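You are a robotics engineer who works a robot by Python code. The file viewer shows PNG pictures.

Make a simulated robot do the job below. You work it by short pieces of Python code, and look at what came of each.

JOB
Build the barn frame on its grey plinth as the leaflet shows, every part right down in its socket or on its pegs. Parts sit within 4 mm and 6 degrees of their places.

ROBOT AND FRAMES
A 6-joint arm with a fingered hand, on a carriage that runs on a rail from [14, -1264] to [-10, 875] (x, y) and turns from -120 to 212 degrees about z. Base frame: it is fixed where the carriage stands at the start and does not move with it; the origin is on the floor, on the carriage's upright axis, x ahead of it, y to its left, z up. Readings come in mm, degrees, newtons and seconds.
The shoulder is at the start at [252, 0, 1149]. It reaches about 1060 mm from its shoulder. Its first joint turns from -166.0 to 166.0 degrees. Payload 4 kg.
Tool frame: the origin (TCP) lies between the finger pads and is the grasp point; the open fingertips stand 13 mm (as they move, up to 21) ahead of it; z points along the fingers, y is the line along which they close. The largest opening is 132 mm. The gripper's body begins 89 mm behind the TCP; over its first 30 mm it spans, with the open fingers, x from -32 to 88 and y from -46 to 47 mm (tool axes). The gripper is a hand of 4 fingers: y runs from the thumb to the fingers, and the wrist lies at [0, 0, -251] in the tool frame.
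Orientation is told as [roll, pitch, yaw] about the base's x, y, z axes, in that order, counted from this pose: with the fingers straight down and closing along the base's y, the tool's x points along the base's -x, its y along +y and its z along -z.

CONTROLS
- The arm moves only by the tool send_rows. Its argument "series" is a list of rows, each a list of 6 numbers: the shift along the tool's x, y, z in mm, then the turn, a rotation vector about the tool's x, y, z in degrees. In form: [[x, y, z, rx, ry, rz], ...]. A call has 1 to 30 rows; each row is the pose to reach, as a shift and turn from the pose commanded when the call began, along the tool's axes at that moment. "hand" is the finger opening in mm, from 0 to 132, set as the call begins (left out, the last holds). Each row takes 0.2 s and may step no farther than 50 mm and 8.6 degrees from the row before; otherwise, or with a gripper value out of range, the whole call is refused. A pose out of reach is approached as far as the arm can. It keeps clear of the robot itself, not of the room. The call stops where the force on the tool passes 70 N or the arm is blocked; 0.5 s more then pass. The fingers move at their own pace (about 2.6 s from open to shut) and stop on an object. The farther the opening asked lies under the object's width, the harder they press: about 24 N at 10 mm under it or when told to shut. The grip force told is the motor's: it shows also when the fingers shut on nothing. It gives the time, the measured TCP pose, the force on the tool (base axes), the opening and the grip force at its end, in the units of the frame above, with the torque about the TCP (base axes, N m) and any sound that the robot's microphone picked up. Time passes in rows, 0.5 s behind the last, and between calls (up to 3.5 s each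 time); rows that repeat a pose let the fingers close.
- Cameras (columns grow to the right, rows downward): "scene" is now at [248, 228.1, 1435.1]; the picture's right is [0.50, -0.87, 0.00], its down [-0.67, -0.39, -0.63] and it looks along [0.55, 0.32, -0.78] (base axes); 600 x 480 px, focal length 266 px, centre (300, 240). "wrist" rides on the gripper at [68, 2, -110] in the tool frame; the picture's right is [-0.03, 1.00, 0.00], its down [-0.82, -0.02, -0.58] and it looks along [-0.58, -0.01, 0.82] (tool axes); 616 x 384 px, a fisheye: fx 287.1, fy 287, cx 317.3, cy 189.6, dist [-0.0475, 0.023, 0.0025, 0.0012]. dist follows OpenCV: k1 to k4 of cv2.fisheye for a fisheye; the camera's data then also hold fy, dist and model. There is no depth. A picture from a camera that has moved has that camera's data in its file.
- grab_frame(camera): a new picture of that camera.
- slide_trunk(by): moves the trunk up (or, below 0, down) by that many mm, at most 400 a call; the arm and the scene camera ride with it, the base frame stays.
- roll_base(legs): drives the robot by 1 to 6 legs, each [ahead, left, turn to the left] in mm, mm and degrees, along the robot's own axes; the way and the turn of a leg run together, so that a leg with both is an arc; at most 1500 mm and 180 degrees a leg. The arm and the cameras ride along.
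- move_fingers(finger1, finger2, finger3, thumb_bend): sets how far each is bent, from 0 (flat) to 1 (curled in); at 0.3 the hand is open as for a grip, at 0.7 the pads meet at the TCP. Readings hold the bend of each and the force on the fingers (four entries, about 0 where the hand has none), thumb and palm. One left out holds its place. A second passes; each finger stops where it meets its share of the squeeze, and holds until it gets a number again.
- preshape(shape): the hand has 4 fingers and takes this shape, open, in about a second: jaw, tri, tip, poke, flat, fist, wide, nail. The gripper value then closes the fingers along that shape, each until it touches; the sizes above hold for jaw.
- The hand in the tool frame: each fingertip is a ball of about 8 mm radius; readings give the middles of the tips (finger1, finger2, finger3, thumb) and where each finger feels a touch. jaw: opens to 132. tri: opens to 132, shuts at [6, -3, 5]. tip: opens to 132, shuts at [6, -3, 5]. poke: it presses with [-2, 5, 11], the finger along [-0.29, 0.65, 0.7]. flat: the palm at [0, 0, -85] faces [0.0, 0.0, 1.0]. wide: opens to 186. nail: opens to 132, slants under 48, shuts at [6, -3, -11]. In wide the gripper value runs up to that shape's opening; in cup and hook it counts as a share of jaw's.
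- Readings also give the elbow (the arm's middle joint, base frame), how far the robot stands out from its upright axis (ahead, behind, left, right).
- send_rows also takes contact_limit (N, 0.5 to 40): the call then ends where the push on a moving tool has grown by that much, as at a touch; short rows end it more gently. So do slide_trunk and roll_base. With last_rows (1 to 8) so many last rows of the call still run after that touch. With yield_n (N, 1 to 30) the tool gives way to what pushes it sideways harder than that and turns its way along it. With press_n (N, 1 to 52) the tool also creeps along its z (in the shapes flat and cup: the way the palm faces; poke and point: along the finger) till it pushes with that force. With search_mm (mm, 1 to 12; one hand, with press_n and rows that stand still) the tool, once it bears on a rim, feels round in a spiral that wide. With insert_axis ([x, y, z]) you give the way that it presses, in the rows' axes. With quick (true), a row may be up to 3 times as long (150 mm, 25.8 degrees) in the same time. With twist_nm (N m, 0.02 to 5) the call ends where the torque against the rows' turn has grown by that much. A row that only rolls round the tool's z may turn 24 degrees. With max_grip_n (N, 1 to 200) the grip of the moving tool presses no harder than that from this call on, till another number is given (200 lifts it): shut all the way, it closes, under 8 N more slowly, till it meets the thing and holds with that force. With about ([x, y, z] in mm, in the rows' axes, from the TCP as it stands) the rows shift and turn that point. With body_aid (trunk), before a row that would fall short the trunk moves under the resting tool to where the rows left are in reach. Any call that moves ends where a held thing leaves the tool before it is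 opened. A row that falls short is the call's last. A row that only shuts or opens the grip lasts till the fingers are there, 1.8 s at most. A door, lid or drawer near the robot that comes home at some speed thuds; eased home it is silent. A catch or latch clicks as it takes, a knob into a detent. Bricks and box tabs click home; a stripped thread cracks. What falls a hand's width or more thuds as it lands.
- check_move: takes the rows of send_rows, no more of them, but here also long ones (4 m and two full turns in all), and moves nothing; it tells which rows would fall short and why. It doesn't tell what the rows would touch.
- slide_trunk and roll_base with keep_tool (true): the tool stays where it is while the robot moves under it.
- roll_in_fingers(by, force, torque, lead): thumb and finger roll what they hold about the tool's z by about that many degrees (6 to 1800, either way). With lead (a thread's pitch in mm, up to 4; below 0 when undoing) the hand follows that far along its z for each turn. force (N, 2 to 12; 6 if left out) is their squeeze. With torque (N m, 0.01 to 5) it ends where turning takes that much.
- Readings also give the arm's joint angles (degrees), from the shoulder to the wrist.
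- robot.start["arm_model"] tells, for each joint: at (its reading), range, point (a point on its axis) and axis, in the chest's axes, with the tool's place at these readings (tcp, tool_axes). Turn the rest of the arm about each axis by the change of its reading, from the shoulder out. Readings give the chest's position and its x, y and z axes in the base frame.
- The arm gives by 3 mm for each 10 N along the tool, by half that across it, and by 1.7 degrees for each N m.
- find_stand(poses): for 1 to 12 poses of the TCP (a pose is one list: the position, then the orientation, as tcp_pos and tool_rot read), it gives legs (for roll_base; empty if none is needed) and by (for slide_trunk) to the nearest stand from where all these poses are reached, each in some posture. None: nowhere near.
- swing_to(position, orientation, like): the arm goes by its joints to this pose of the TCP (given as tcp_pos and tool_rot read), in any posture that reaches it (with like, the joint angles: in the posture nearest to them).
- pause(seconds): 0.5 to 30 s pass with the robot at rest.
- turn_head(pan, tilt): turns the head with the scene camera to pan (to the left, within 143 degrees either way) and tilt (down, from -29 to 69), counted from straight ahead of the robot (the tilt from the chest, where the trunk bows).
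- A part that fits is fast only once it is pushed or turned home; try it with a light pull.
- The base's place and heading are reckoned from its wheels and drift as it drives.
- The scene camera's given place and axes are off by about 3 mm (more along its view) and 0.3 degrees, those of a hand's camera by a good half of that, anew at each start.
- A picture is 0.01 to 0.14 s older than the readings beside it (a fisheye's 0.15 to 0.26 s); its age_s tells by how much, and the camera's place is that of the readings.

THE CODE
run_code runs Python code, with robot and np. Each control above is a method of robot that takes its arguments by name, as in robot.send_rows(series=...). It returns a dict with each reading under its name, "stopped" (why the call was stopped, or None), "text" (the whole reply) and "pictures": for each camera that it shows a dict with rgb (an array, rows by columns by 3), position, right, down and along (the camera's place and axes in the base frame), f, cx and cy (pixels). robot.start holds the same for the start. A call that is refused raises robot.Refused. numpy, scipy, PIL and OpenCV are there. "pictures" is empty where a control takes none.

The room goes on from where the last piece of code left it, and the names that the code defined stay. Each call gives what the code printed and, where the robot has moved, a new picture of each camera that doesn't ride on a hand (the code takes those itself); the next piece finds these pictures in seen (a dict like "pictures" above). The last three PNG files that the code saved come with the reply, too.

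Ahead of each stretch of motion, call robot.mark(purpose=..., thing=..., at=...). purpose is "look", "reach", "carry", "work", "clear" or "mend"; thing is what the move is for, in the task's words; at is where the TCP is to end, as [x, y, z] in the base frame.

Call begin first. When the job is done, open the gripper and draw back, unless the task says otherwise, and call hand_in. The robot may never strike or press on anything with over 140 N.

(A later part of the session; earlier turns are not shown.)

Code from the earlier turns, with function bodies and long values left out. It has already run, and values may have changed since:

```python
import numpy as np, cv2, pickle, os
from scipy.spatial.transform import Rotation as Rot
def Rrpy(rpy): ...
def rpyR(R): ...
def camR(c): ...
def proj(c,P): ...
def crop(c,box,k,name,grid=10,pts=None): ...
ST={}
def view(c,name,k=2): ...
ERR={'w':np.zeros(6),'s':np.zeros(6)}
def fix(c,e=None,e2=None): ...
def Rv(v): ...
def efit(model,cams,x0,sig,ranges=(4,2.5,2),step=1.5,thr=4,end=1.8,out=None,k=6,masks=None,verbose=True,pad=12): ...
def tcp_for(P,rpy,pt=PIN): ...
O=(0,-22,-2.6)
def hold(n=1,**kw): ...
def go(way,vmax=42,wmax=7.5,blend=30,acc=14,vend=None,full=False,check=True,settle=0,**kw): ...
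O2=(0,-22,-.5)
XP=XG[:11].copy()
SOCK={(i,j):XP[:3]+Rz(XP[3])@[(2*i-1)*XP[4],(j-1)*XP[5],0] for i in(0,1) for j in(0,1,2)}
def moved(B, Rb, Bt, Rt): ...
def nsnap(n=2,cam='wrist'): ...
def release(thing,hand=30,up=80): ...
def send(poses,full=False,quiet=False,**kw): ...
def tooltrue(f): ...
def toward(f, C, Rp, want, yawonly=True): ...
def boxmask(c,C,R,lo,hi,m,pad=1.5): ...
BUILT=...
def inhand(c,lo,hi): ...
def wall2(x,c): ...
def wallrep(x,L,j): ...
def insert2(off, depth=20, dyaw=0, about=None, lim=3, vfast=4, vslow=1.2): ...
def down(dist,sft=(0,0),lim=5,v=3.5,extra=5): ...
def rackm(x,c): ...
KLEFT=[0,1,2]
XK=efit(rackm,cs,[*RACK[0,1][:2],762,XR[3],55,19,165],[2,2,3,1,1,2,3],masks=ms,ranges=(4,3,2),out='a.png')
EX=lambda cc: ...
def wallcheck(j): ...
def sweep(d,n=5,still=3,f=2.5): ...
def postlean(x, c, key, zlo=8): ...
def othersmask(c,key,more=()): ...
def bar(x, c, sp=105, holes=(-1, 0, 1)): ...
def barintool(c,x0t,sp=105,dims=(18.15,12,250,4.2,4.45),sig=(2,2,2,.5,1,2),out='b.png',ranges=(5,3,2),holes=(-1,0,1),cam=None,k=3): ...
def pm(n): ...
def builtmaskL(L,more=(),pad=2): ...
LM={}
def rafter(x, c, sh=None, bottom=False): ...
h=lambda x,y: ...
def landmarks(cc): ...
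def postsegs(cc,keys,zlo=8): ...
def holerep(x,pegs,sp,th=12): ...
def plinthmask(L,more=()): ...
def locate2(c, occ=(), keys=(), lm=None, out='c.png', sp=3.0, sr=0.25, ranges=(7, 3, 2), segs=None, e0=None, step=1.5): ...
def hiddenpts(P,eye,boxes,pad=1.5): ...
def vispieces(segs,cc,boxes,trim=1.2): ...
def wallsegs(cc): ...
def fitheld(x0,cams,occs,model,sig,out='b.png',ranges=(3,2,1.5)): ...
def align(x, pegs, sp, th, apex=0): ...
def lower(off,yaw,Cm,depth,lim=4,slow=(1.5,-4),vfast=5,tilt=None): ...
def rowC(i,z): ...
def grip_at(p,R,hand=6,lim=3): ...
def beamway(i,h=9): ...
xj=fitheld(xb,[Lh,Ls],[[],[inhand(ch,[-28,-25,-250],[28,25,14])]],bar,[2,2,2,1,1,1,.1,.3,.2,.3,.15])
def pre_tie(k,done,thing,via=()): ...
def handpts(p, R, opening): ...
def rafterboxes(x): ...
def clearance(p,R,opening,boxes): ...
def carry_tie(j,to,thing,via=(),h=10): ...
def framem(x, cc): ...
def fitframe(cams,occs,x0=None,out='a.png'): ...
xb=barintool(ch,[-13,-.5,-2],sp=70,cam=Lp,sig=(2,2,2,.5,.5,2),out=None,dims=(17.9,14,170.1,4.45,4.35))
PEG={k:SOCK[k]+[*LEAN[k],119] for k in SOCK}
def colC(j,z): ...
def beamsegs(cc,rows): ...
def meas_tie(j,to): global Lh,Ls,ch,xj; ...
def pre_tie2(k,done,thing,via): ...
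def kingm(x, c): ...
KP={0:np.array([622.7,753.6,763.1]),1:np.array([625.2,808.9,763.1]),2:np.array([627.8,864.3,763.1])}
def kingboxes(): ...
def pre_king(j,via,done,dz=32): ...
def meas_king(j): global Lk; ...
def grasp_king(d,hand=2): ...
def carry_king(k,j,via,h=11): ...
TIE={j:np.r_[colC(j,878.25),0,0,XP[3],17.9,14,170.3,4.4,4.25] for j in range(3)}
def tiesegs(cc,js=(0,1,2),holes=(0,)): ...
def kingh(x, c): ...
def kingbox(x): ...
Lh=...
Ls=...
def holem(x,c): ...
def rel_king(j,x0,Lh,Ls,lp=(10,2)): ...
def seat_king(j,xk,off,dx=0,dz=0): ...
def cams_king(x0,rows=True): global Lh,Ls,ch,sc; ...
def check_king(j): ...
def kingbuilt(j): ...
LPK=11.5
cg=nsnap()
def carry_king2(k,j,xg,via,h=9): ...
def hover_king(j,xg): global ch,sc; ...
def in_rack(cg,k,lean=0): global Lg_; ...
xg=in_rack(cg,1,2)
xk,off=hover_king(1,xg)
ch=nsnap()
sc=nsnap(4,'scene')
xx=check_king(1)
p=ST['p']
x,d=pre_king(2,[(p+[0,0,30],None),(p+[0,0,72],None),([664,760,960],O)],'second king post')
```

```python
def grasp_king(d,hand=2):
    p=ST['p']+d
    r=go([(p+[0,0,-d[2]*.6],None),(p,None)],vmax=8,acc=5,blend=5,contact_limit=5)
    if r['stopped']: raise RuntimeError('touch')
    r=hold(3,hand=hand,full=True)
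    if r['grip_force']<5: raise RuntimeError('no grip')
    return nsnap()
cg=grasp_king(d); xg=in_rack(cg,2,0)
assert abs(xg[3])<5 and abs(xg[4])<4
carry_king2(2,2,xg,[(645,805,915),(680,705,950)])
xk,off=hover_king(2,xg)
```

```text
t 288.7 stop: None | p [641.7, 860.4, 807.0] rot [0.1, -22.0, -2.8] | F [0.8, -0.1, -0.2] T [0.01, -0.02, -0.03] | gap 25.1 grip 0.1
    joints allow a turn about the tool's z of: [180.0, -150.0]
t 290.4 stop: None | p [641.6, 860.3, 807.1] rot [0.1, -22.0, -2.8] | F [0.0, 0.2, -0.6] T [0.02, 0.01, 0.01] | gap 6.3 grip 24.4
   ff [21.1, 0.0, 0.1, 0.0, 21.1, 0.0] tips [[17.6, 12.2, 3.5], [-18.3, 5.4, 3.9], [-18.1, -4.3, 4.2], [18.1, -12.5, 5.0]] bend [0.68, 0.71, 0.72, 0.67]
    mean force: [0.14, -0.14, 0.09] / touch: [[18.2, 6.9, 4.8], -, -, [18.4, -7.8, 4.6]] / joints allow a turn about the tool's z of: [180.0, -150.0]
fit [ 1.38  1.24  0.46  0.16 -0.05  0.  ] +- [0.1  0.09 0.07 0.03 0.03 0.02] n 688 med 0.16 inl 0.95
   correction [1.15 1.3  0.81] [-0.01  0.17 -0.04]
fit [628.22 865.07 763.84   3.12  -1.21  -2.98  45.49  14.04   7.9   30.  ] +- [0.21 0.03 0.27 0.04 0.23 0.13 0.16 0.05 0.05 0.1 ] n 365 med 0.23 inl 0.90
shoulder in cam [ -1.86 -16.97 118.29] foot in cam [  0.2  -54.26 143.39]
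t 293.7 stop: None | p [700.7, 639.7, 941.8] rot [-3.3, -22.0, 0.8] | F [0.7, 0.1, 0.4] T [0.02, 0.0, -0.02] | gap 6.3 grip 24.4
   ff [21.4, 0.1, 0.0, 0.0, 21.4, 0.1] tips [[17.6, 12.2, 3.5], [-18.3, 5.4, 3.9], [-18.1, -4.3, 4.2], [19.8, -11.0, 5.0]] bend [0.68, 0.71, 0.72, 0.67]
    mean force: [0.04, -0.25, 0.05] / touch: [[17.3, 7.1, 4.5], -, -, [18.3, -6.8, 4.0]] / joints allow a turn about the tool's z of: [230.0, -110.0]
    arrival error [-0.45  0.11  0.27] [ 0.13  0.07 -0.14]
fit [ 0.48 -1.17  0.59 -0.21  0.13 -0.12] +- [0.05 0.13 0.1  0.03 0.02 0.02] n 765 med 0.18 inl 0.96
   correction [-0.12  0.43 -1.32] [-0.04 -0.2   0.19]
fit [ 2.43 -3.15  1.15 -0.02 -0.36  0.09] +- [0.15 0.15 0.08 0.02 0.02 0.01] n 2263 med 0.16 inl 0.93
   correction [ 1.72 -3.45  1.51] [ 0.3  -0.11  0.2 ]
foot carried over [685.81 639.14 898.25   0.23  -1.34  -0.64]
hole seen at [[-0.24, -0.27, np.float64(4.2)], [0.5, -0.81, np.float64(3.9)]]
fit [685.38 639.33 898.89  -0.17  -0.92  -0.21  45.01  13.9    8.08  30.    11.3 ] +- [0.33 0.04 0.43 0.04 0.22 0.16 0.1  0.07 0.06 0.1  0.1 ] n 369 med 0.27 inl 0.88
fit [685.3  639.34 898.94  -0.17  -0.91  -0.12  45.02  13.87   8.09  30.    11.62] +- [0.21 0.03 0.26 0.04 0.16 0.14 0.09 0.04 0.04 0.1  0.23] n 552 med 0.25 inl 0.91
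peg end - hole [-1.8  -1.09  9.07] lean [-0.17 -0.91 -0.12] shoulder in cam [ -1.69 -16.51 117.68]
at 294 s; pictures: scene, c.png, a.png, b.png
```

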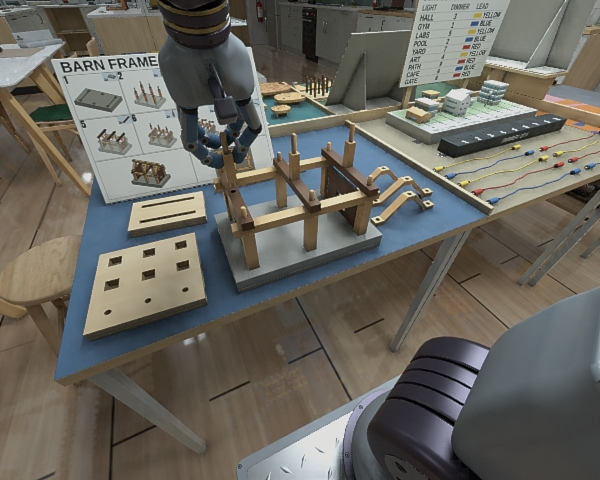

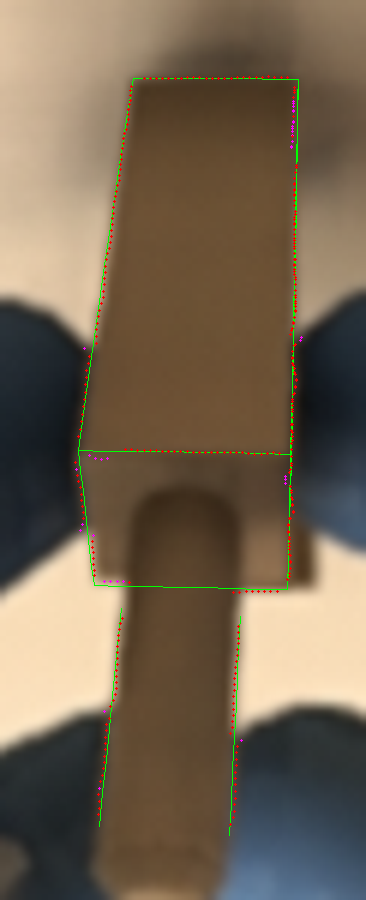

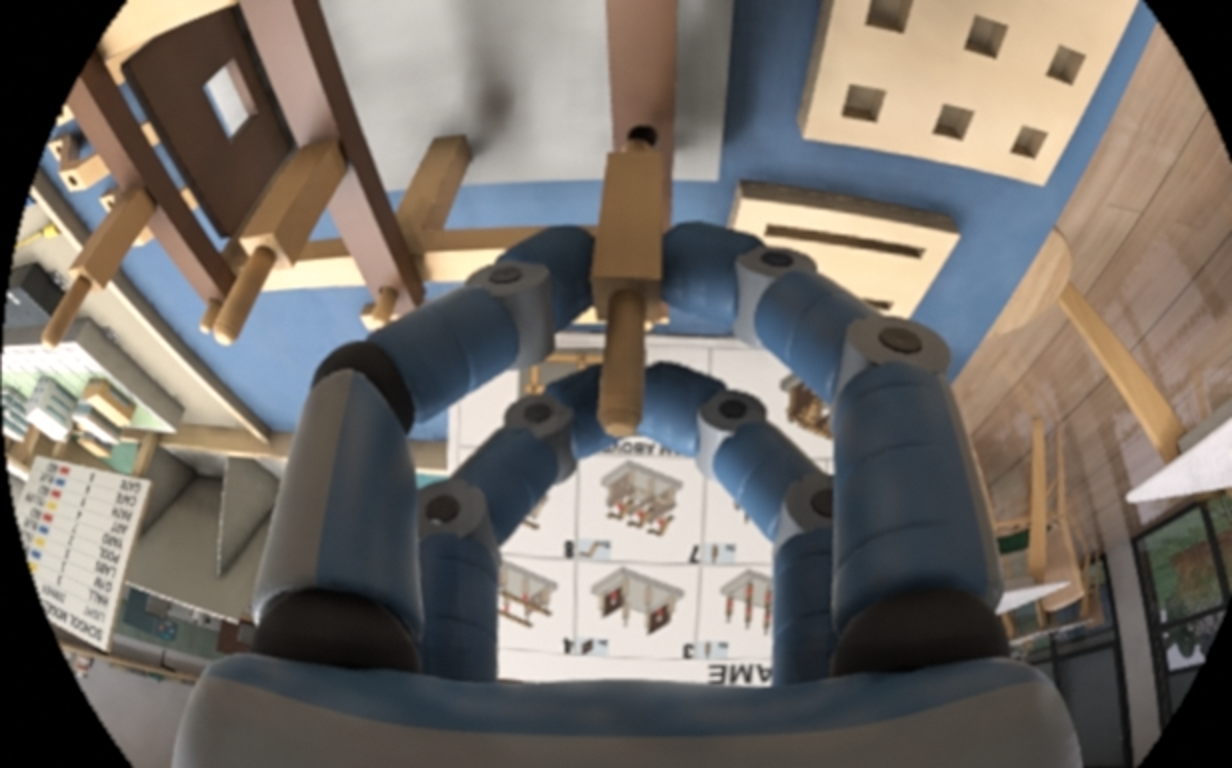

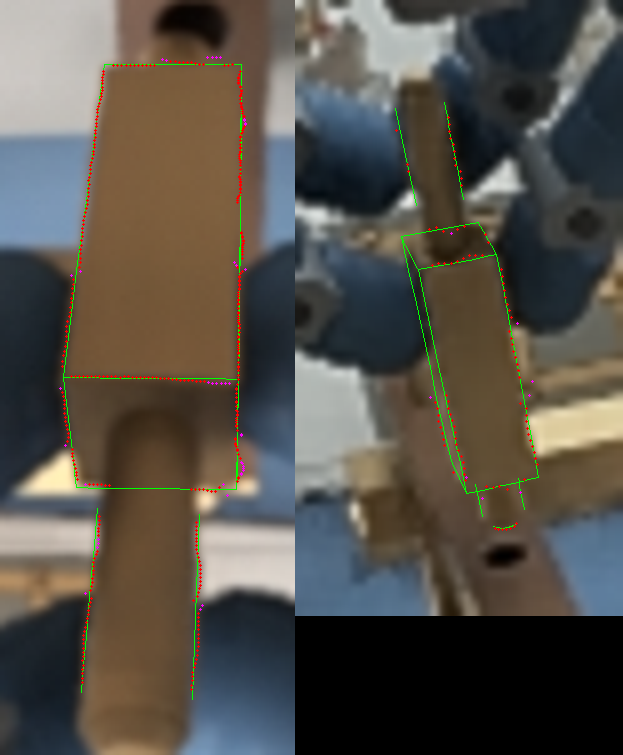

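```python
dd=seat_king(2,xk,off,.3,-.4)
ch=nsnap(); sc=nsnap(4,'scene'); xx=check_king(2); print(xx[:3]-TIE[2][:3])
```

```text
t 297.0 stop: stopped in row 14: the force on the tool changed by as much as was asked; the commanded pose now lies on the row's line, as far along as the tool got | p [701.6, 640.3, 920.6] rot [-3.3, -21.1, 0.8] | F [-0.4, 0.0, 0.8] T [0.03, 0.05, -0.02] | gap 7.2 grip 24.0
   ff [23.0, 0.0, 0.1, 0.0, 23.4, 0.1] tips [[17.6, 12.2, 3.5], [-18.3, 5.4, 3.9], [-18.1, -4.3, 4.2], [18.9, -11.4, 4.1]] bend [0.68, 0.71, 0.72, 0.67]
    touch: [[18.8, 7.9, 4.4], -, -, [17.9, -6.0, 4.1]] / joints allow a turn about the tool's z of: [230.0, -110.0] / stopped in row 14: the force on the tool changed by as much as was asked; the commanded pose now lies on the row's line, as far along as the tool got
depth reached 12.3 of 11.5
fit [ 0.3   1.25  0.56 -0.07  0.01 -0.16] +- [0.04 0.14 0.12 0.03 0.02 0.02] n 719 med 0.13 inl 0.96
   correction [1.16 0.29 0.72] [-0.13 -0.07  0.1 ]
fit [ 2.44 -3.16  1.05 -0.03 -0.36  0.1 ] +- [0.15 0.15 0.08 0.02 0.02 0.01] n 2147 med 0.15 inl 0.94
   correction [ 1.66 -3.44  1.58] [ 0.3  -0.11  0.2 ]
fit [686.99 640.08 878.9   -1.67  -0.17  -1.44  44.92  13.89   8.06  30.  ] +- [0.23 0.06 0.28 0.05 0.18 0.27 0.1  0.05 0.05 0.1 ] n 505 med 0.33 inl 0.79
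[-0.29 -0.31  0.65]
at 297 s; pictures: scene, b.png
```

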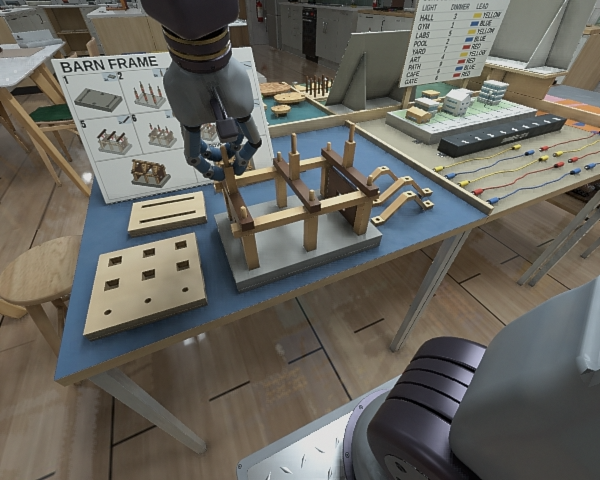

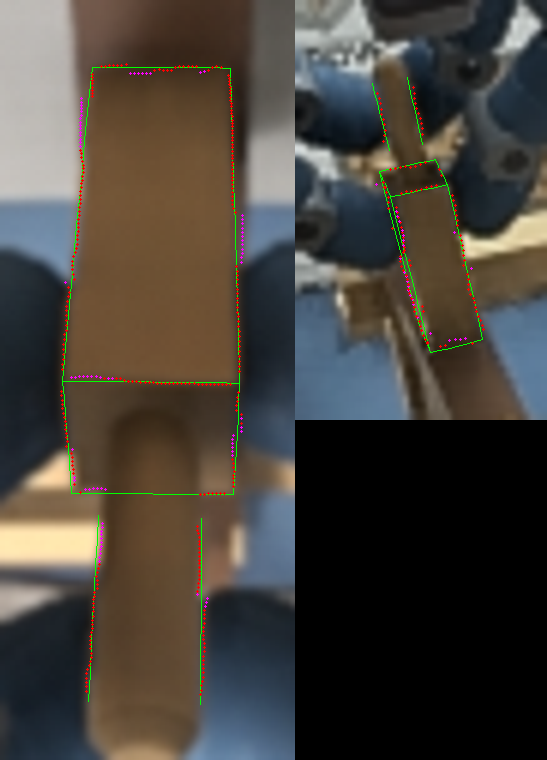

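```python
kingbuilt(2)
print({k:v.round(1).tolist() for k,v in LM.items()})
def rafterside(x,c,tv=13.7,tf=12.3,ta=12):
    C=np.array(x[:3]);R=Rv(x[3:6]); W,a,b,H,w=x[6:11]; s=np.sign((R.T@(c['position']-C))[1])
    return [C+R@[u,s*w/2,z] for u,z in [(-W,0),(-a,0),(-b,H),(b,H),(a,0),(W,0),(W,-tf),(-W,-tf)]+[(-18,H-13.4),(18,H-13.4)]]
pts=np.vstack([proj(Ls,rafterside(LM[k],Ls)) for k in('R0','R1','R2')])
crop(sc,(362,158,440,228),13,'a.png',pts=pts)
for k in('R0','R1','R2'):
    b=LM[k]; OB=(0,0,b[5]); G=np.r_[b[:2],b[2]+b[9]-8.4]
    print(k,G,[ (o,clearance(G,Rrpy(OB),26,rafterboxes(LM[o]))[0]) for o in('R0','R1','R2') if o!=k],clearance(G,Rrpy(OB),26,BUILT))
```

```text
{'B2': [925.3, 524.5, 755.8, -0.0, -0.0, -88.4, 19.1, 12.0, 250.8, 3.5, 3.7], 'R0': [650.6, 288.8, 755.7, 0.0, 0.0, -89.7, 80.7, 59.0, 10.9, 45.1, 18.0, 4.2], 'R1': [700.9, 251.7, 755.8, 0.0, 0.0, -96.9, 80.8, 59.2, 11.3, 45.1, 18.1, 4.1], 'R2': [762.9, 268.8, 754.6, -0.0, -0.0, -93.4, 81.4, 59.4, 11.2, 45.6, 18.0, 4.2]}
R0 [650.61 288.84 792.39] [('R1', 0.6), ('R2', 54.5)] (45.5, 16, [650.0, 361.0, 902.0])
R1 [700.87 251.7  792.48] [('R0', -0.6), ('R2', 5.4)] (81.0, 16, [710.0, 323.0, 902.0])
R2 [762.93 268.85 791.78] [('R0', 55.1), ('R1', 5.6)] (58.6, 15, [767.0, 341.0, 902.0])
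at 297 s; pictures: a.png
```

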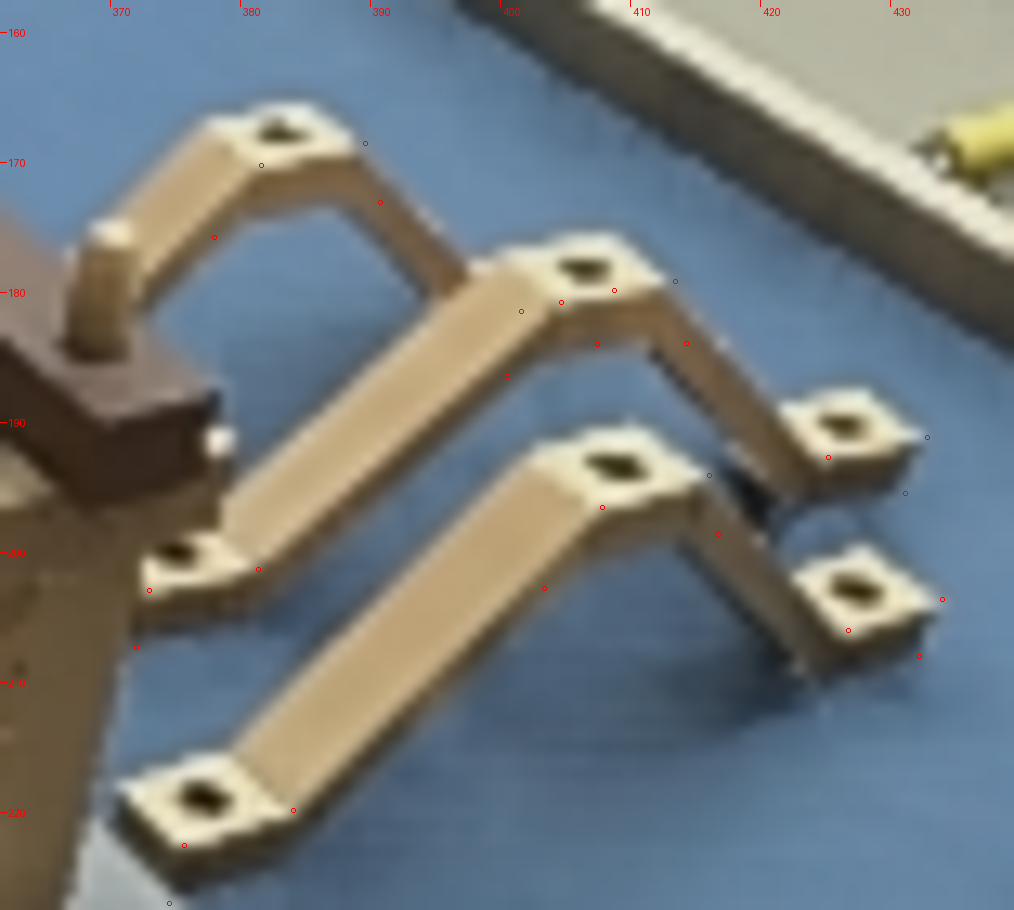

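```python
def rafter2(x,c):
    # rafter with the lower edge of the side that faces the camera; x[12] apex/foot thickness, x[13] vertical thickness of the slopes
    o=rafter(x[:12],c); C=np.array(x[:3]);R=Rv(x[3:6]); W,a,b,H,w=x[6:11]; e=R.T@(c['position']-C); s=np.sign(e[1]); t,tv=x[12:14]
    if abs(e[1])>w/2+.15*np.linalg.norm(e):
        P=lambda u,z:C+R@[u,s*w/2,z]; k=H/(a-b)
        o.append((P(-b+3,H-t),P(b-3,H-t),'ua'))
        for g in(-1,1):
            o.append((P(g*(b+2),H-2*k-tv),P(g*(a-10),10*k-tv),'us%d'%g)); o.append((P(g*(a+2),-t),P(g*W,-t),'uf%d'%g))
    return o
mk=np.zeros((480,600),np.uint8)
for b in BUILT: boxmask(Ls,*b,mk,1)
for k in('R0','R1'):
    xr=efit(rafter2,[Ls],np.r_[LM[k],11,12],[2,2,.1,.1,.1,1,.1,.1,.1,.1,.1,.1,2,3],ranges=(2.5,2,1.5),step=.7,thr=3,masks=[mk>0],out='a.png' if k=='R0' else 'b.png',k=12)
```

```text
fit [650.06 289.84 755.66   0.06  -0.01 -89.65  80.73  59.    10.89  45.12  18.01   4.19  11.19  10.66] +- [0.19 0.2  0.1  0.09 0.09 0.18 0.1  0.1  0.09 0.09 0.09 0.09 0.33 0.27] n 235 med 0.09 inl 1.00
fit [700.49 253.12 755.78   0.07  -0.   -96.81  80.8   59.16  11.26  45.12  18.12   4.03  11.18  10.83] +- [0.24 0.27 0.1  0.09 0.1  0.24 0.1  0.1  0.1  0.09 0.09 0.09 0.31 0.29] n 190 med 0.09 inl 0.96
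at 297 s; pictures: a.png, b.png
```

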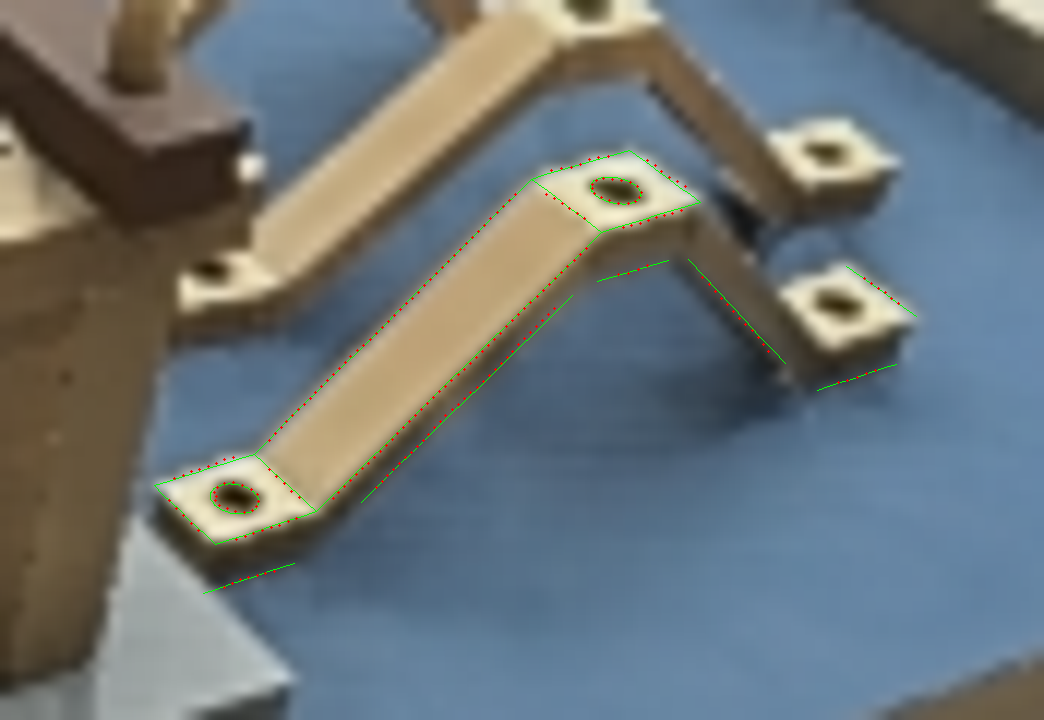

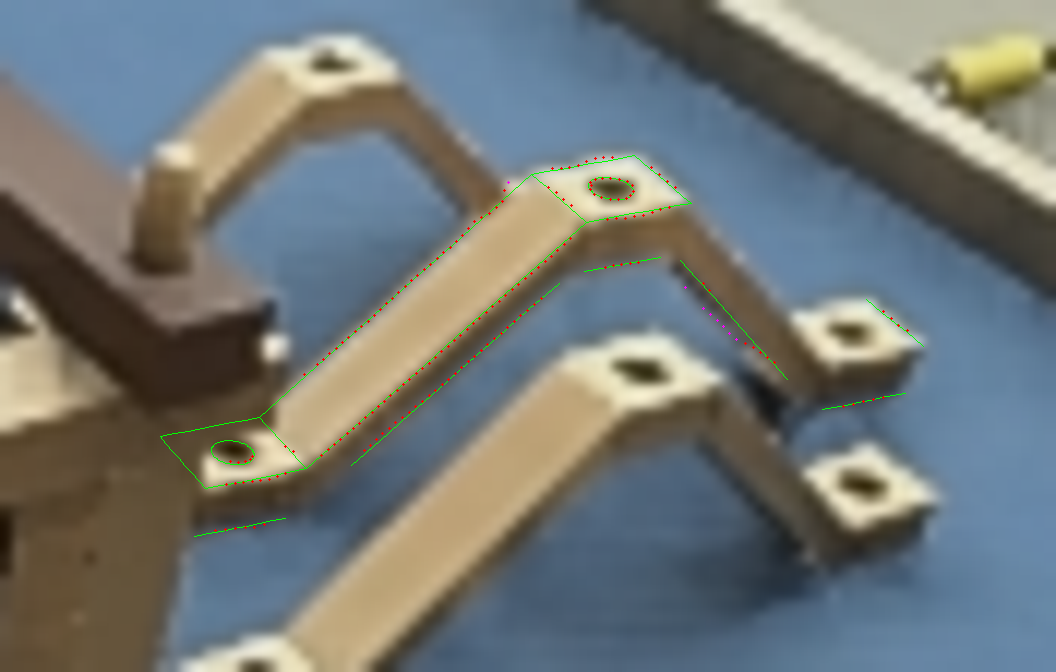

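```python
RSH=[81,59,11,45,18,4.3]; AZ=-8.2
def pre_rafter(k,done,way0,hand=24):
    release(done,hand=hand)
    b=LM[k]; OB=(0,0,b[5]); G=np.r_[b[:2],755.5+45+AZ]
    robot.mark(purpose='reach',thing='rafter',at=G.tolist())
    way=list(way0)+[(G+[0,6,85],OB),(G+[0,0,26],OB)]
    r=go(way,vmax=40,acc=12,vend=8,blend=25,settle=2); print(r['joint angles'])
    return meas_rafter(k)
def meas_rafter(k):
    b=LM[k]; c=nsnap(); view(c,'a.png'); f=fix(c)
    x=efit(rafter,[f],[b[0],b[1],755.5,0,0,b[5],*RSH],[3,3,2,.1,.1,2,.3,.3,.2,.2,.1,.3],ranges=(8,5,3,2),out='b.png',k=3)
    p,R=toward(f,x[:3]+[0,0,x[9]],Rv(x[3:6]),[0,0,AZ]); print(p-ST['p'],rpyR(R)); return p,R
p=ST['p']
p,R=pre_rafter('R2','third king post',[(p+[0,0,30],None),(p+[0,0,76],None),([752,345,990],(0,0,-78))])
```

```text
t 303.3 stop: None | p [763.1, 268.8, 816.6] rot [0.3, 0.3, -93.1] | F [-0.2, 0.7, 0.0] T [0.0, -0.03, 0.01] | gap 25.2 grip 0.1
    mean force: [0.29, 0.06, 0.27] / joints allow a turn about the tool's z of: [200.0, -140.0]
    arrival error [ 0.17 -0.05 -1.7 ] [ 0.28 -0.32  0.34]
[30.1, 18.8, 0.0, 97.7, 0.3, 63.4, -27.4]
fit [761.92 268.59 756.13   0.05   0.22 -93.52  81.16  59.37  10.94  45.05  17.85   4.48] +- [0.02 0.07 0.16 0.06 0.06 0.02 0.14 0.08 0.04 0.16 0.03 0.04] n 392 med 0.11 inl 0.97
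[ -2.48   0.36 -23.61] [  0.04   0.17 -93.78]
at 303 s; pictures: scene, a.png, b.png
```

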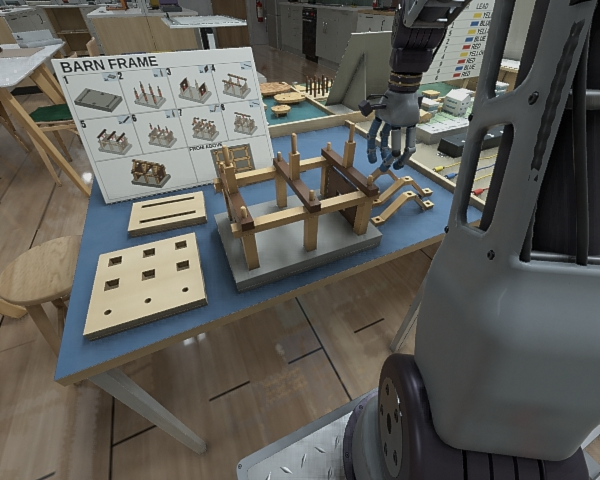

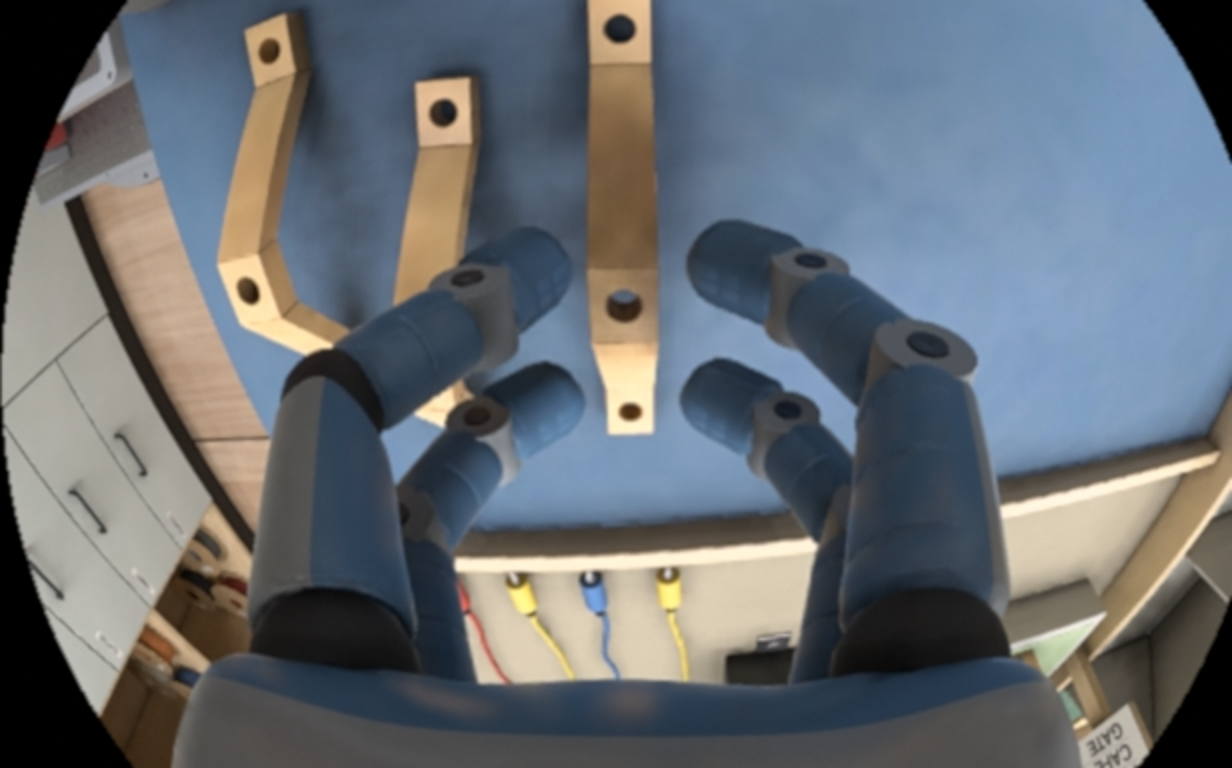

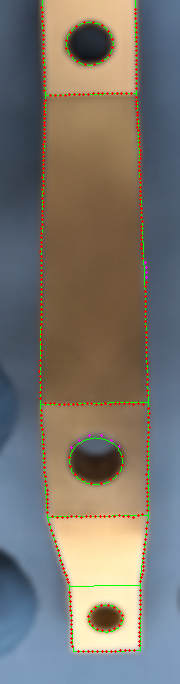

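```python
def KT(j): return np.r_[((PEG[0,j]+PEG[1,j])/2)[:2],953.25]
def carry_rafter(j,via,h=8):
    p=ST['p']; OB=(0,0,XP[3]); T=KT(j)+[-1,0,h+12+AZ]
    robot.mark(purpose='carry',thing='rafter',at=(T-[0,0,h+30]).tolist())
    r=go([(p+[0,0,35],None),(p+[0,0,85],None)]+list(via)+[(T+[0,0,16],OB),(T,OB)],vmax=36,acc=8,vend=6,blend=22,settle=2,full=True)
def raftboxes(x): return [(C,R,np.array(lo)-1,np.array(hi)+1) for C,R,lo,hi in rafterboxes(x)]
def kingsegs(cc,js): return [(a,b,'K%d'%j+n if n[0]!='c' else n+'K%d'%j) for j in js for a,b,n in kingm(np.r_[KT(j)[:2],878.25,0,0,XP[3],45,13.9,8,30],dict(cc,skip=('z-',),tip=False))]
def hover_rafter(j):
    global Lh,Ls,xj,ch,sc,xb
    ch=nsnap(); sc=nsnap(3,'scene'); f=fix(ch); tp,tR=tooltrue(f); e=rpyR(tR)
    x0=np.r_[tp+tR@[0,0,AZ+45],0,0,e[2],RSH]
    xb=efit(rafter,[f],x0,[2,2,2,2,2,2,.2,.2,.1,.2,.1,.2],ranges=(7,4,2.5,2),verbose=False)
    Lh=locate2(ch,raftboxes(xb),keys=list(SOCK),lm=lambda cc:beamsegs(cc,(0,1))+tiesegs(cc,holes=())+rackm(XK,cc)+[s for s in landmarks(cc) if s[2][1]=='R'],ranges=(6,3,2))
    x0[:3]=Lh['position']+camR(Lh).T@camR(f)@(xb[:3]-f['position']); x0[3:6]=xb[3:6]
    xb=efit(rafter,[Lh],x0,[2,2,2,2,2,2,.2,.2,.1,.2,.1,.2],ranges=(3,2.5,2),out='a.png',k=3); align(xb,[PEG[0,j],KT(j),PEG[1,j]],70,12,45)
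    tp,tR=tooltrue(Lh); print('apex in tool',tR.T@(xb[:3]+Rv(xb[3:6])@[0,0,45]-tp))
    Ls=locate2(sc,raftboxes(xb)+[inhand(ch,[-30,-62,-250],[30,62,14])],keys=list(SOCK),lm=lambda cc:beamsegs(cc,(0,1))+tiesegs(cc,holes=())+rackm(XK,cc),out=None,sp=4,sr=.4,ranges=(2.5,2,1.5),e0=ERR['s2'],step=1); Ls['skip']=()
    xj=fitheld(xb,[Lh,Ls],[[],[inhand(ch,[-28,-25,-250],[28,25,14]),inhand(ch,[-28,-60,-250],[28,60,-12])]],rafter,[2,2,2,1,1,1,.2,.2,.1,.2,.1,.2])
    return align(xj,[PEG[0,j],KT(j),PEG[1,j]],70,12,45)
grip_at(p,R); del LM['R2']
carry_rafter(2,[([700,335,985],(0,0,-15)),([686,400,990],(0,0,-.5))])
off,yaw,Cm=hover_rafter(2)
```

```text
t 304.8 stop: None | p [762.9, 270.6, 794.8] rot [0.2, 0.2, -93.6] | F [0.4, -0.2, -1.0] T [-0.02, -0.04, 0.03] | gap 25.2 grip 0.0
    joints allow a turn about the tool's z of: [200.0, -140.0]
t 306.1 stop: None | p [762.8, 270.2, 794.7] rot [0.2, 0.2, -93.6] | F [-0.2, 0.0, -0.8] T [0.02, 0.01, 0.01] | gap 16.1 grip 23.8
   ff [21.1, 19.9, 20.3, 0.0, 20.7, 0.1] tips [[17.6, 13.5, 5.2], [-17.8, 13.6, 3.9], [-17.7, -14.2, 3.7], [18.8, -13.9, 4.2]] bend [0.67, 0.67, 0.67, 0.65]
    mean force: [0.15, -0.09, 0.38] / touch: [[17.3, 8.6, 5.2], [-17.8, 9.7, 3.8], [-18.2, -8.8, 4.6], [19.0, -9.4, 4.6]] / joints allow a turn about the tool's z of: [200.0, -140.0]
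t 312.0 stop: None | p [687.4, 641.0, 962.8] rot [0.2, 0.2, -0.3] | F [-0.5, -0.4, 0.5] T [0.0, -0.02, -0.02] | gap 15.7 grip 23.8
   ff [21.8, 20.6, 20.8, 0.0, 21.5, 0.0] tips [[17.6, 13.5, 5.2], [-17.8, 13.6, 3.9], [-17.7, -14.2, 3.7], [18.8, -13.9, 4.2]] bend [0.67, 0.67, 0.67, 0.65]
    mean force: [-0.12, 0.1, -0.07] / touch: [[18.7, 8.7, 4.8], [-18.5, 8.8, 4.5], [-18.5, -8.5, 4.0], [18.8, -8.9, 4.2]] / joints allow a turn about the tool's z of: [240.0, -90.0]
    arrival error [ 1.42  0.84 -2.25] [0.2  0.2  0.17]
fit [-0.07 -1.43 -0.64 -0.22  0.04  0.17] +- [0.06 0.09 0.04 0.02 0.01 0.01] n 1414 med 0.15 inl 0.95
   correction [-1.54 -0.02 -0.29] [ 0.12 -0.22 -0.12]
fit [688.49 639.13 927.36  -0.64  -0.26   0.15  81.26  59.4   10.91  45.08  17.65   4.68] +- [0.07 0.03 0.15 0.05 0.09 0.02 0.13 0.07 0.05 0.18 0.03 0.04] n 335 med 0.22 inl 0.96
offset [ 1.49 -1.    7.11] yaw -0.82 each [[1.6, -2.2, 20.8], [1.4, -0.7, 7.1], [1.5, -0.2, 21.4]]
apex in tool [-0.85 -0.85 -8.82]
fit [ 2.53 -3.22  1.11 -0.03 -0.37  0.09] +- [0.15 0.15 0.08 0.02 0.02 0.01] n 2226 med 0.15 inl 0.94
   correction [ 1.7  -3.55  1.58] [ 0.31 -0.11  0.21]
fit [688.6  639.12 926.83  -0.65  -0.44   0.15  81.49  59.51  10.87  45.65  17.66   4.71] +- [0.06 0.02 0.09 0.05 0.06 0.02 0.12 0.06 0.04 0.11 0.03 0.04] n 579 med 0.21 inl 0.97
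offset [ 1.6  -1.01  6.58] yaw -0.83 each [[1.8, -2.2, 20.0], [1.4, -0.7, 6.6], [1.7, -0.2, 21.1]]
at 312 s; pictures: scene, c.png, a.png, b.png
```

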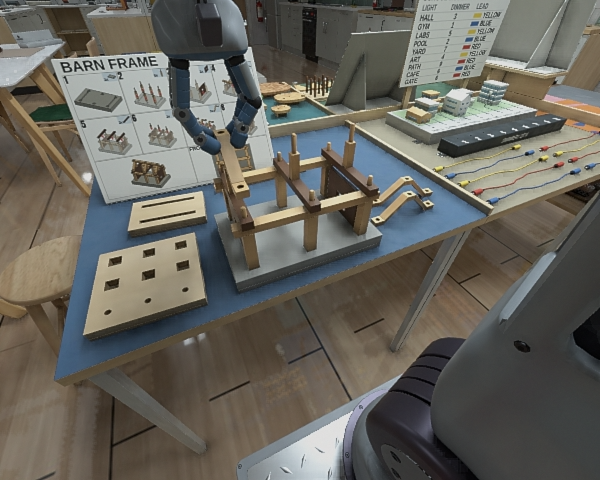

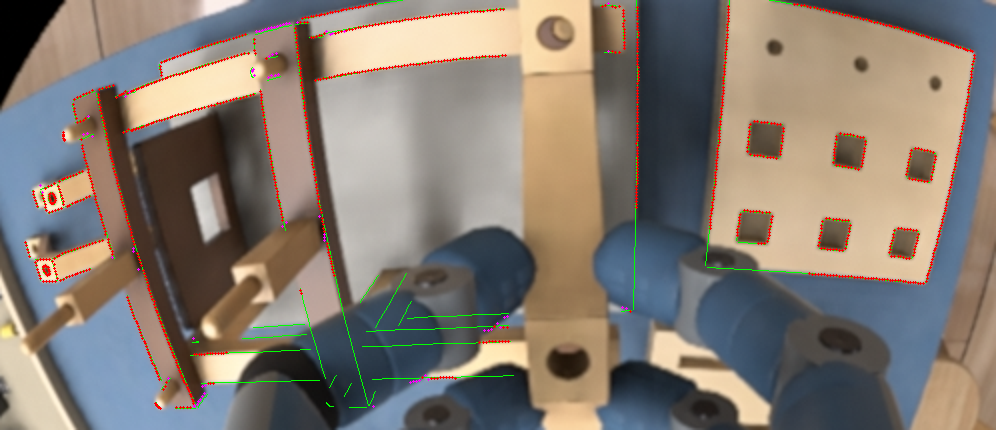

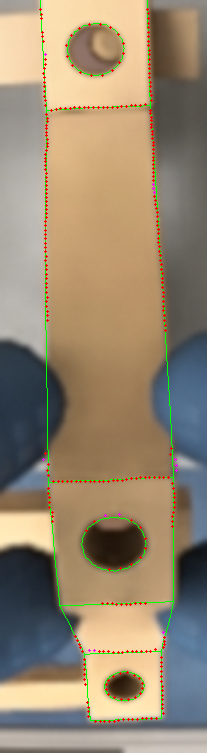

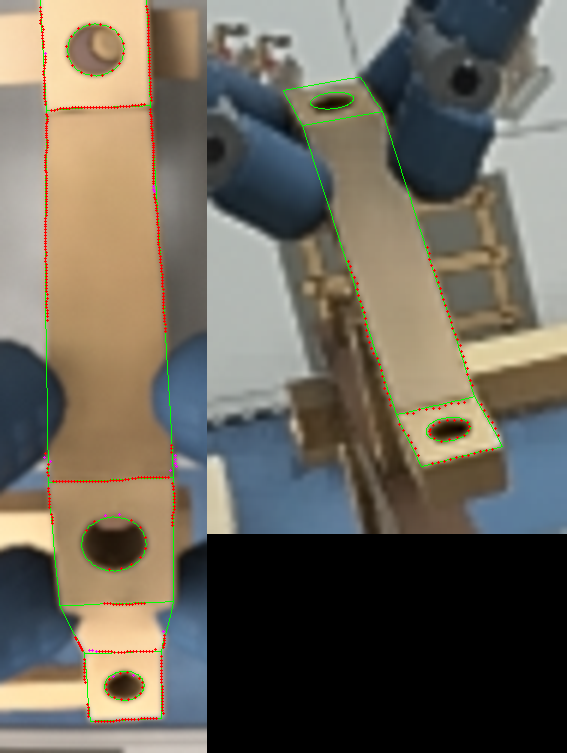

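```python
def lower2(off,yaw,Cm,depth,slows,lim=4,vfast=4.5,tilt=(0,0,0)):
    h=off[2]; p0=ST['p'].copy(); Ra=ST['R'].copy(); z0=ST['pm'][2]; rv=np.array([0,0,yaw])+np.array(tilt); zs=[];z=h
    while z>-depth-4:
        v=1.5 if any(b<z<=a+1.5 for a,b in slows) else (2.2 if (z<-depth+6 or z>0) else min([vfast]+[max(1.5,z-a-1) for a,b in slows if z>a]))
        z-=v; zs.append(z)
    rows=[]; s0=slows[0][0]
    for z in zs[:30]:
        u=np.clip((h-z)/max(1e-3,h-s0-1.5),0,1) if h>s0+2 else 1; dR=Rv(rv*u)
        rows.append((Cm+dR@(p0-Cm)+[-off[0]*u,-off[1]*u,z-h],dR@Ra))
    r=send(rows,contact_limit=lim,full=True); d=z0-ST['pm'][2]-h; print('rows',len(zs),'depth reached %.1f of %.1f'%(d,depth)); return d
d=lower2(off+[0,0,.2],yaw,Cm,30,[(1,-3.5),(-13,-17.5)],tilt=(.6,.3,0))
```

```text
t 316.1 stop: stopped in row 18: the force on the tool changed by as much as was asked; the commanded pose now lies on the row's line, as far along as the tool got | p [685.4, 640.6, 927.9] rot [0.1, 0.4, -1.2] | F [0.2, 1.1, 1.6] T [-0.02, 0.03, -0.04] | gap 15.7 grip 23.9
   ff [22.4, 20.9, 21.3, 0.0, 21.9, 0.0] tips [[17.6, 13.5, 5.2], [-17.8, 13.6, 3.9], [-17.7, -14.2, 3.7], [18.8, -13.9, 4.2]] bend [0.67, 0.67, 0.67, 0.65]
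    touch: [[18.2, 8.9, 4.3], [-17.8, 8.7, 3.8], [-18.3, -9.2, 3.8], [18.9, -9.6, 3.9]] / joints allow a turn about the tool's z of: [240.0, -90.0] / stopped in row 18: the force on the tool changed by as much as was asked; the commanded pose now lies on the row's line, as far along as the tool got
rows 18 depth reached 28.1 of 30.0
at 316 s; pictures: scene
```

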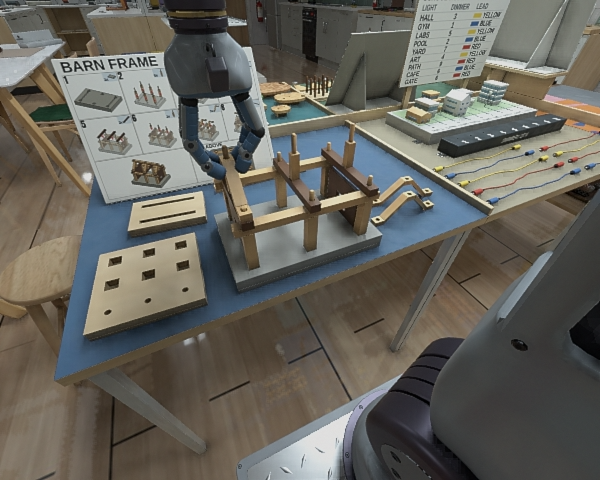

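```python
o2,y2,_=hover_rafter(2); crop(sc,(205,135,275,245),8,'c.png')
```

```text
fit [ 0.45 -1.29 -0.64 -0.24  0.    0.11] +- [0.05 0.06 0.03 0.02 0.01 0.01] n 1499 med 0.15 inl 0.94
   correction [-1.4   0.52 -0.21] [ 0.05 -0.25 -0.09]
fit [686.53 639.73 891.01  -0.47   0.05  -0.74  81.06  59.49  11.12  45.3   17.74   4.81] +- [0.06 0.03 0.15 0.06 0.09 0.02 0.13 0.07 0.05 0.18 0.03 0.04] n 334 med 0.27 inl 0.90
offset [ -0.45  -0.41 -29.24] yaw 0.07 each [[-0.4, -0.5, -15.2], [-0.4, -0.2, -29.2], [-0.5, -0.6, -15.3]]
apex in tool [-0.99 -0.83 -8.88]
fit [ 2.39 -3.24  1.1  -0.04 -0.36  0.1 ] +- [0.16 0.16 0.09 0.02 0.02 0.01] n 2086 med 0.15 inl 0.94
   correction [ 1.76 -3.43  1.61] [ 0.3  -0.1   0.19]
fit [686.61 639.71 890.56  -0.5   -0.14  -0.73  81.19  59.57  11.14  45.91  17.76   4.84] +- [0.06 0.02 0.09 0.05 0.07 0.02 0.12 0.06 0.04 0.12 0.03 0.04] n 575 med 0.26 inl 0.92
offset [ -0.37  -0.43 -29.69] yaw 0.06 each [[-0.3, -0.5, -15.9], [-0.4, -0.2, -29.7], [-0.4, -0.6, -15.5]]
at 316 s; pictures: a.png, b.png, c.png
```

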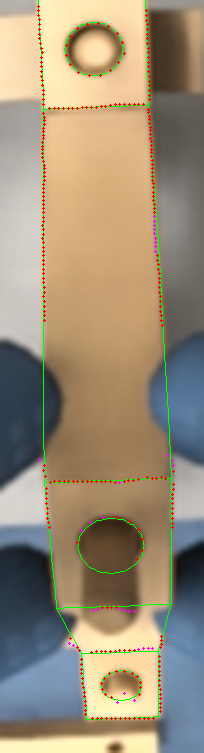

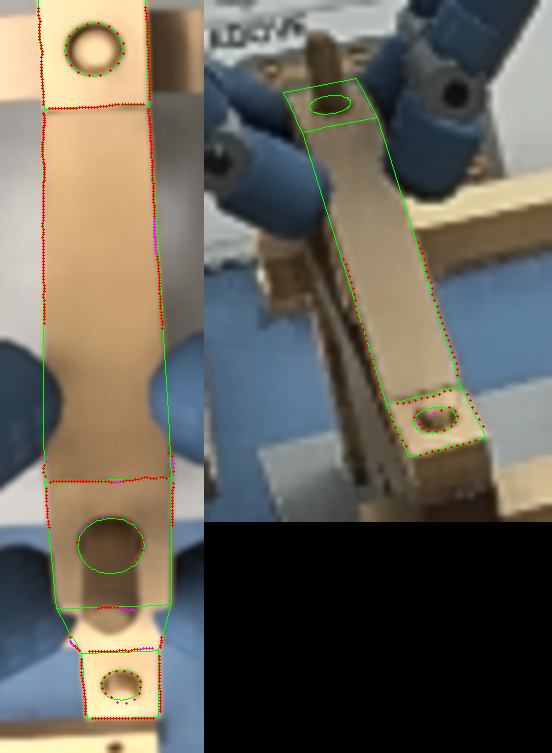

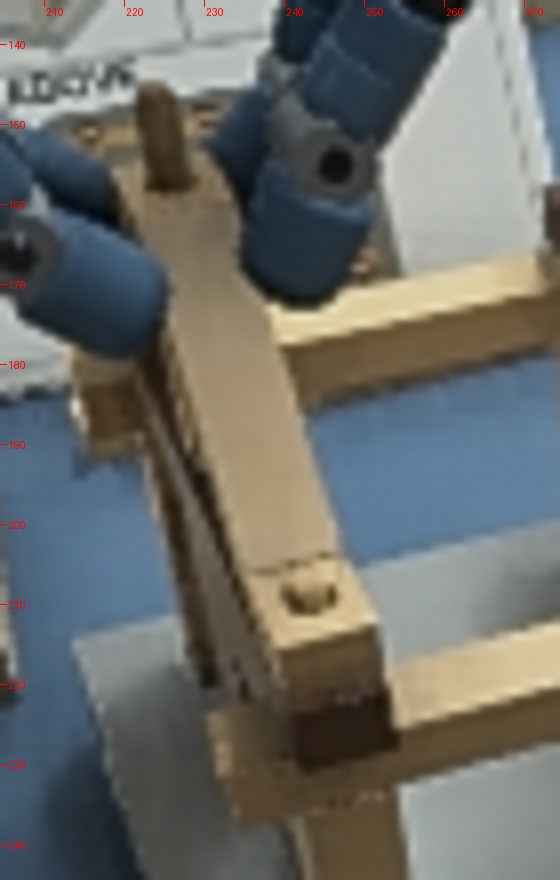

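```python
def raftbuilt(j): BUILT.extend(rafterboxes(np.r_[KT(j)[:2],890.25,0,0,XP[3]]))
raftbuilt(2); p=ST['p']
p,R=pre_rafter('R0','first rafter',[(p+[0,0,28],None),(p+[0,0,62],None),([655,345,990],(0,0,-76))])
print([clearance(p+[0,0,dz],R,24,rafterboxes(LM['R1'])) for dz in(10,5,0,-2)])
```

```text
t 321.9 stop: None | p [650.5, 288.7, 814.8] rot [0.1, 0.1, -89.7] | F [-0.5, -0.1, -1.5] T [0.0, -0.02, 0.01] | gap 23.6 grip 0.1
    mean force: [0.06, -0.01, -0.44] / joints allow a turn about the tool's z of: [200.0, -130.0]
    arrival error [-0.11 -0.14 -3.5 ] [ 0.1  -0.1   0.01]
[35.4, 5.7, 0.0, 115.8, 0.1, 58.5, -35.9]
fit [649.09 288.85 755.69   0.15   0.08 -89.69  80.78  59.53  10.87  44.92  17.86   4.46] +- [0.03 0.08 0.17 0.06 0.06 0.02 0.15 0.09 0.05 0.16 0.03 0.04] n 397 med 0.18 inl 0.96
[ -1.7   -1.33 -22.92] [  0.04   0.25 -89.63]
[(7.1, 0, [682.0, 270.0, 812.0]), (4.1, 0, [685.0, 270.0, 810.0]), (1.3, 0, [685.0, 270.0, 805.0]), (0.5, 2, [685.0, 270.0, 803.0])]
at 322 s; pictures: scene, a.png, b.png
```

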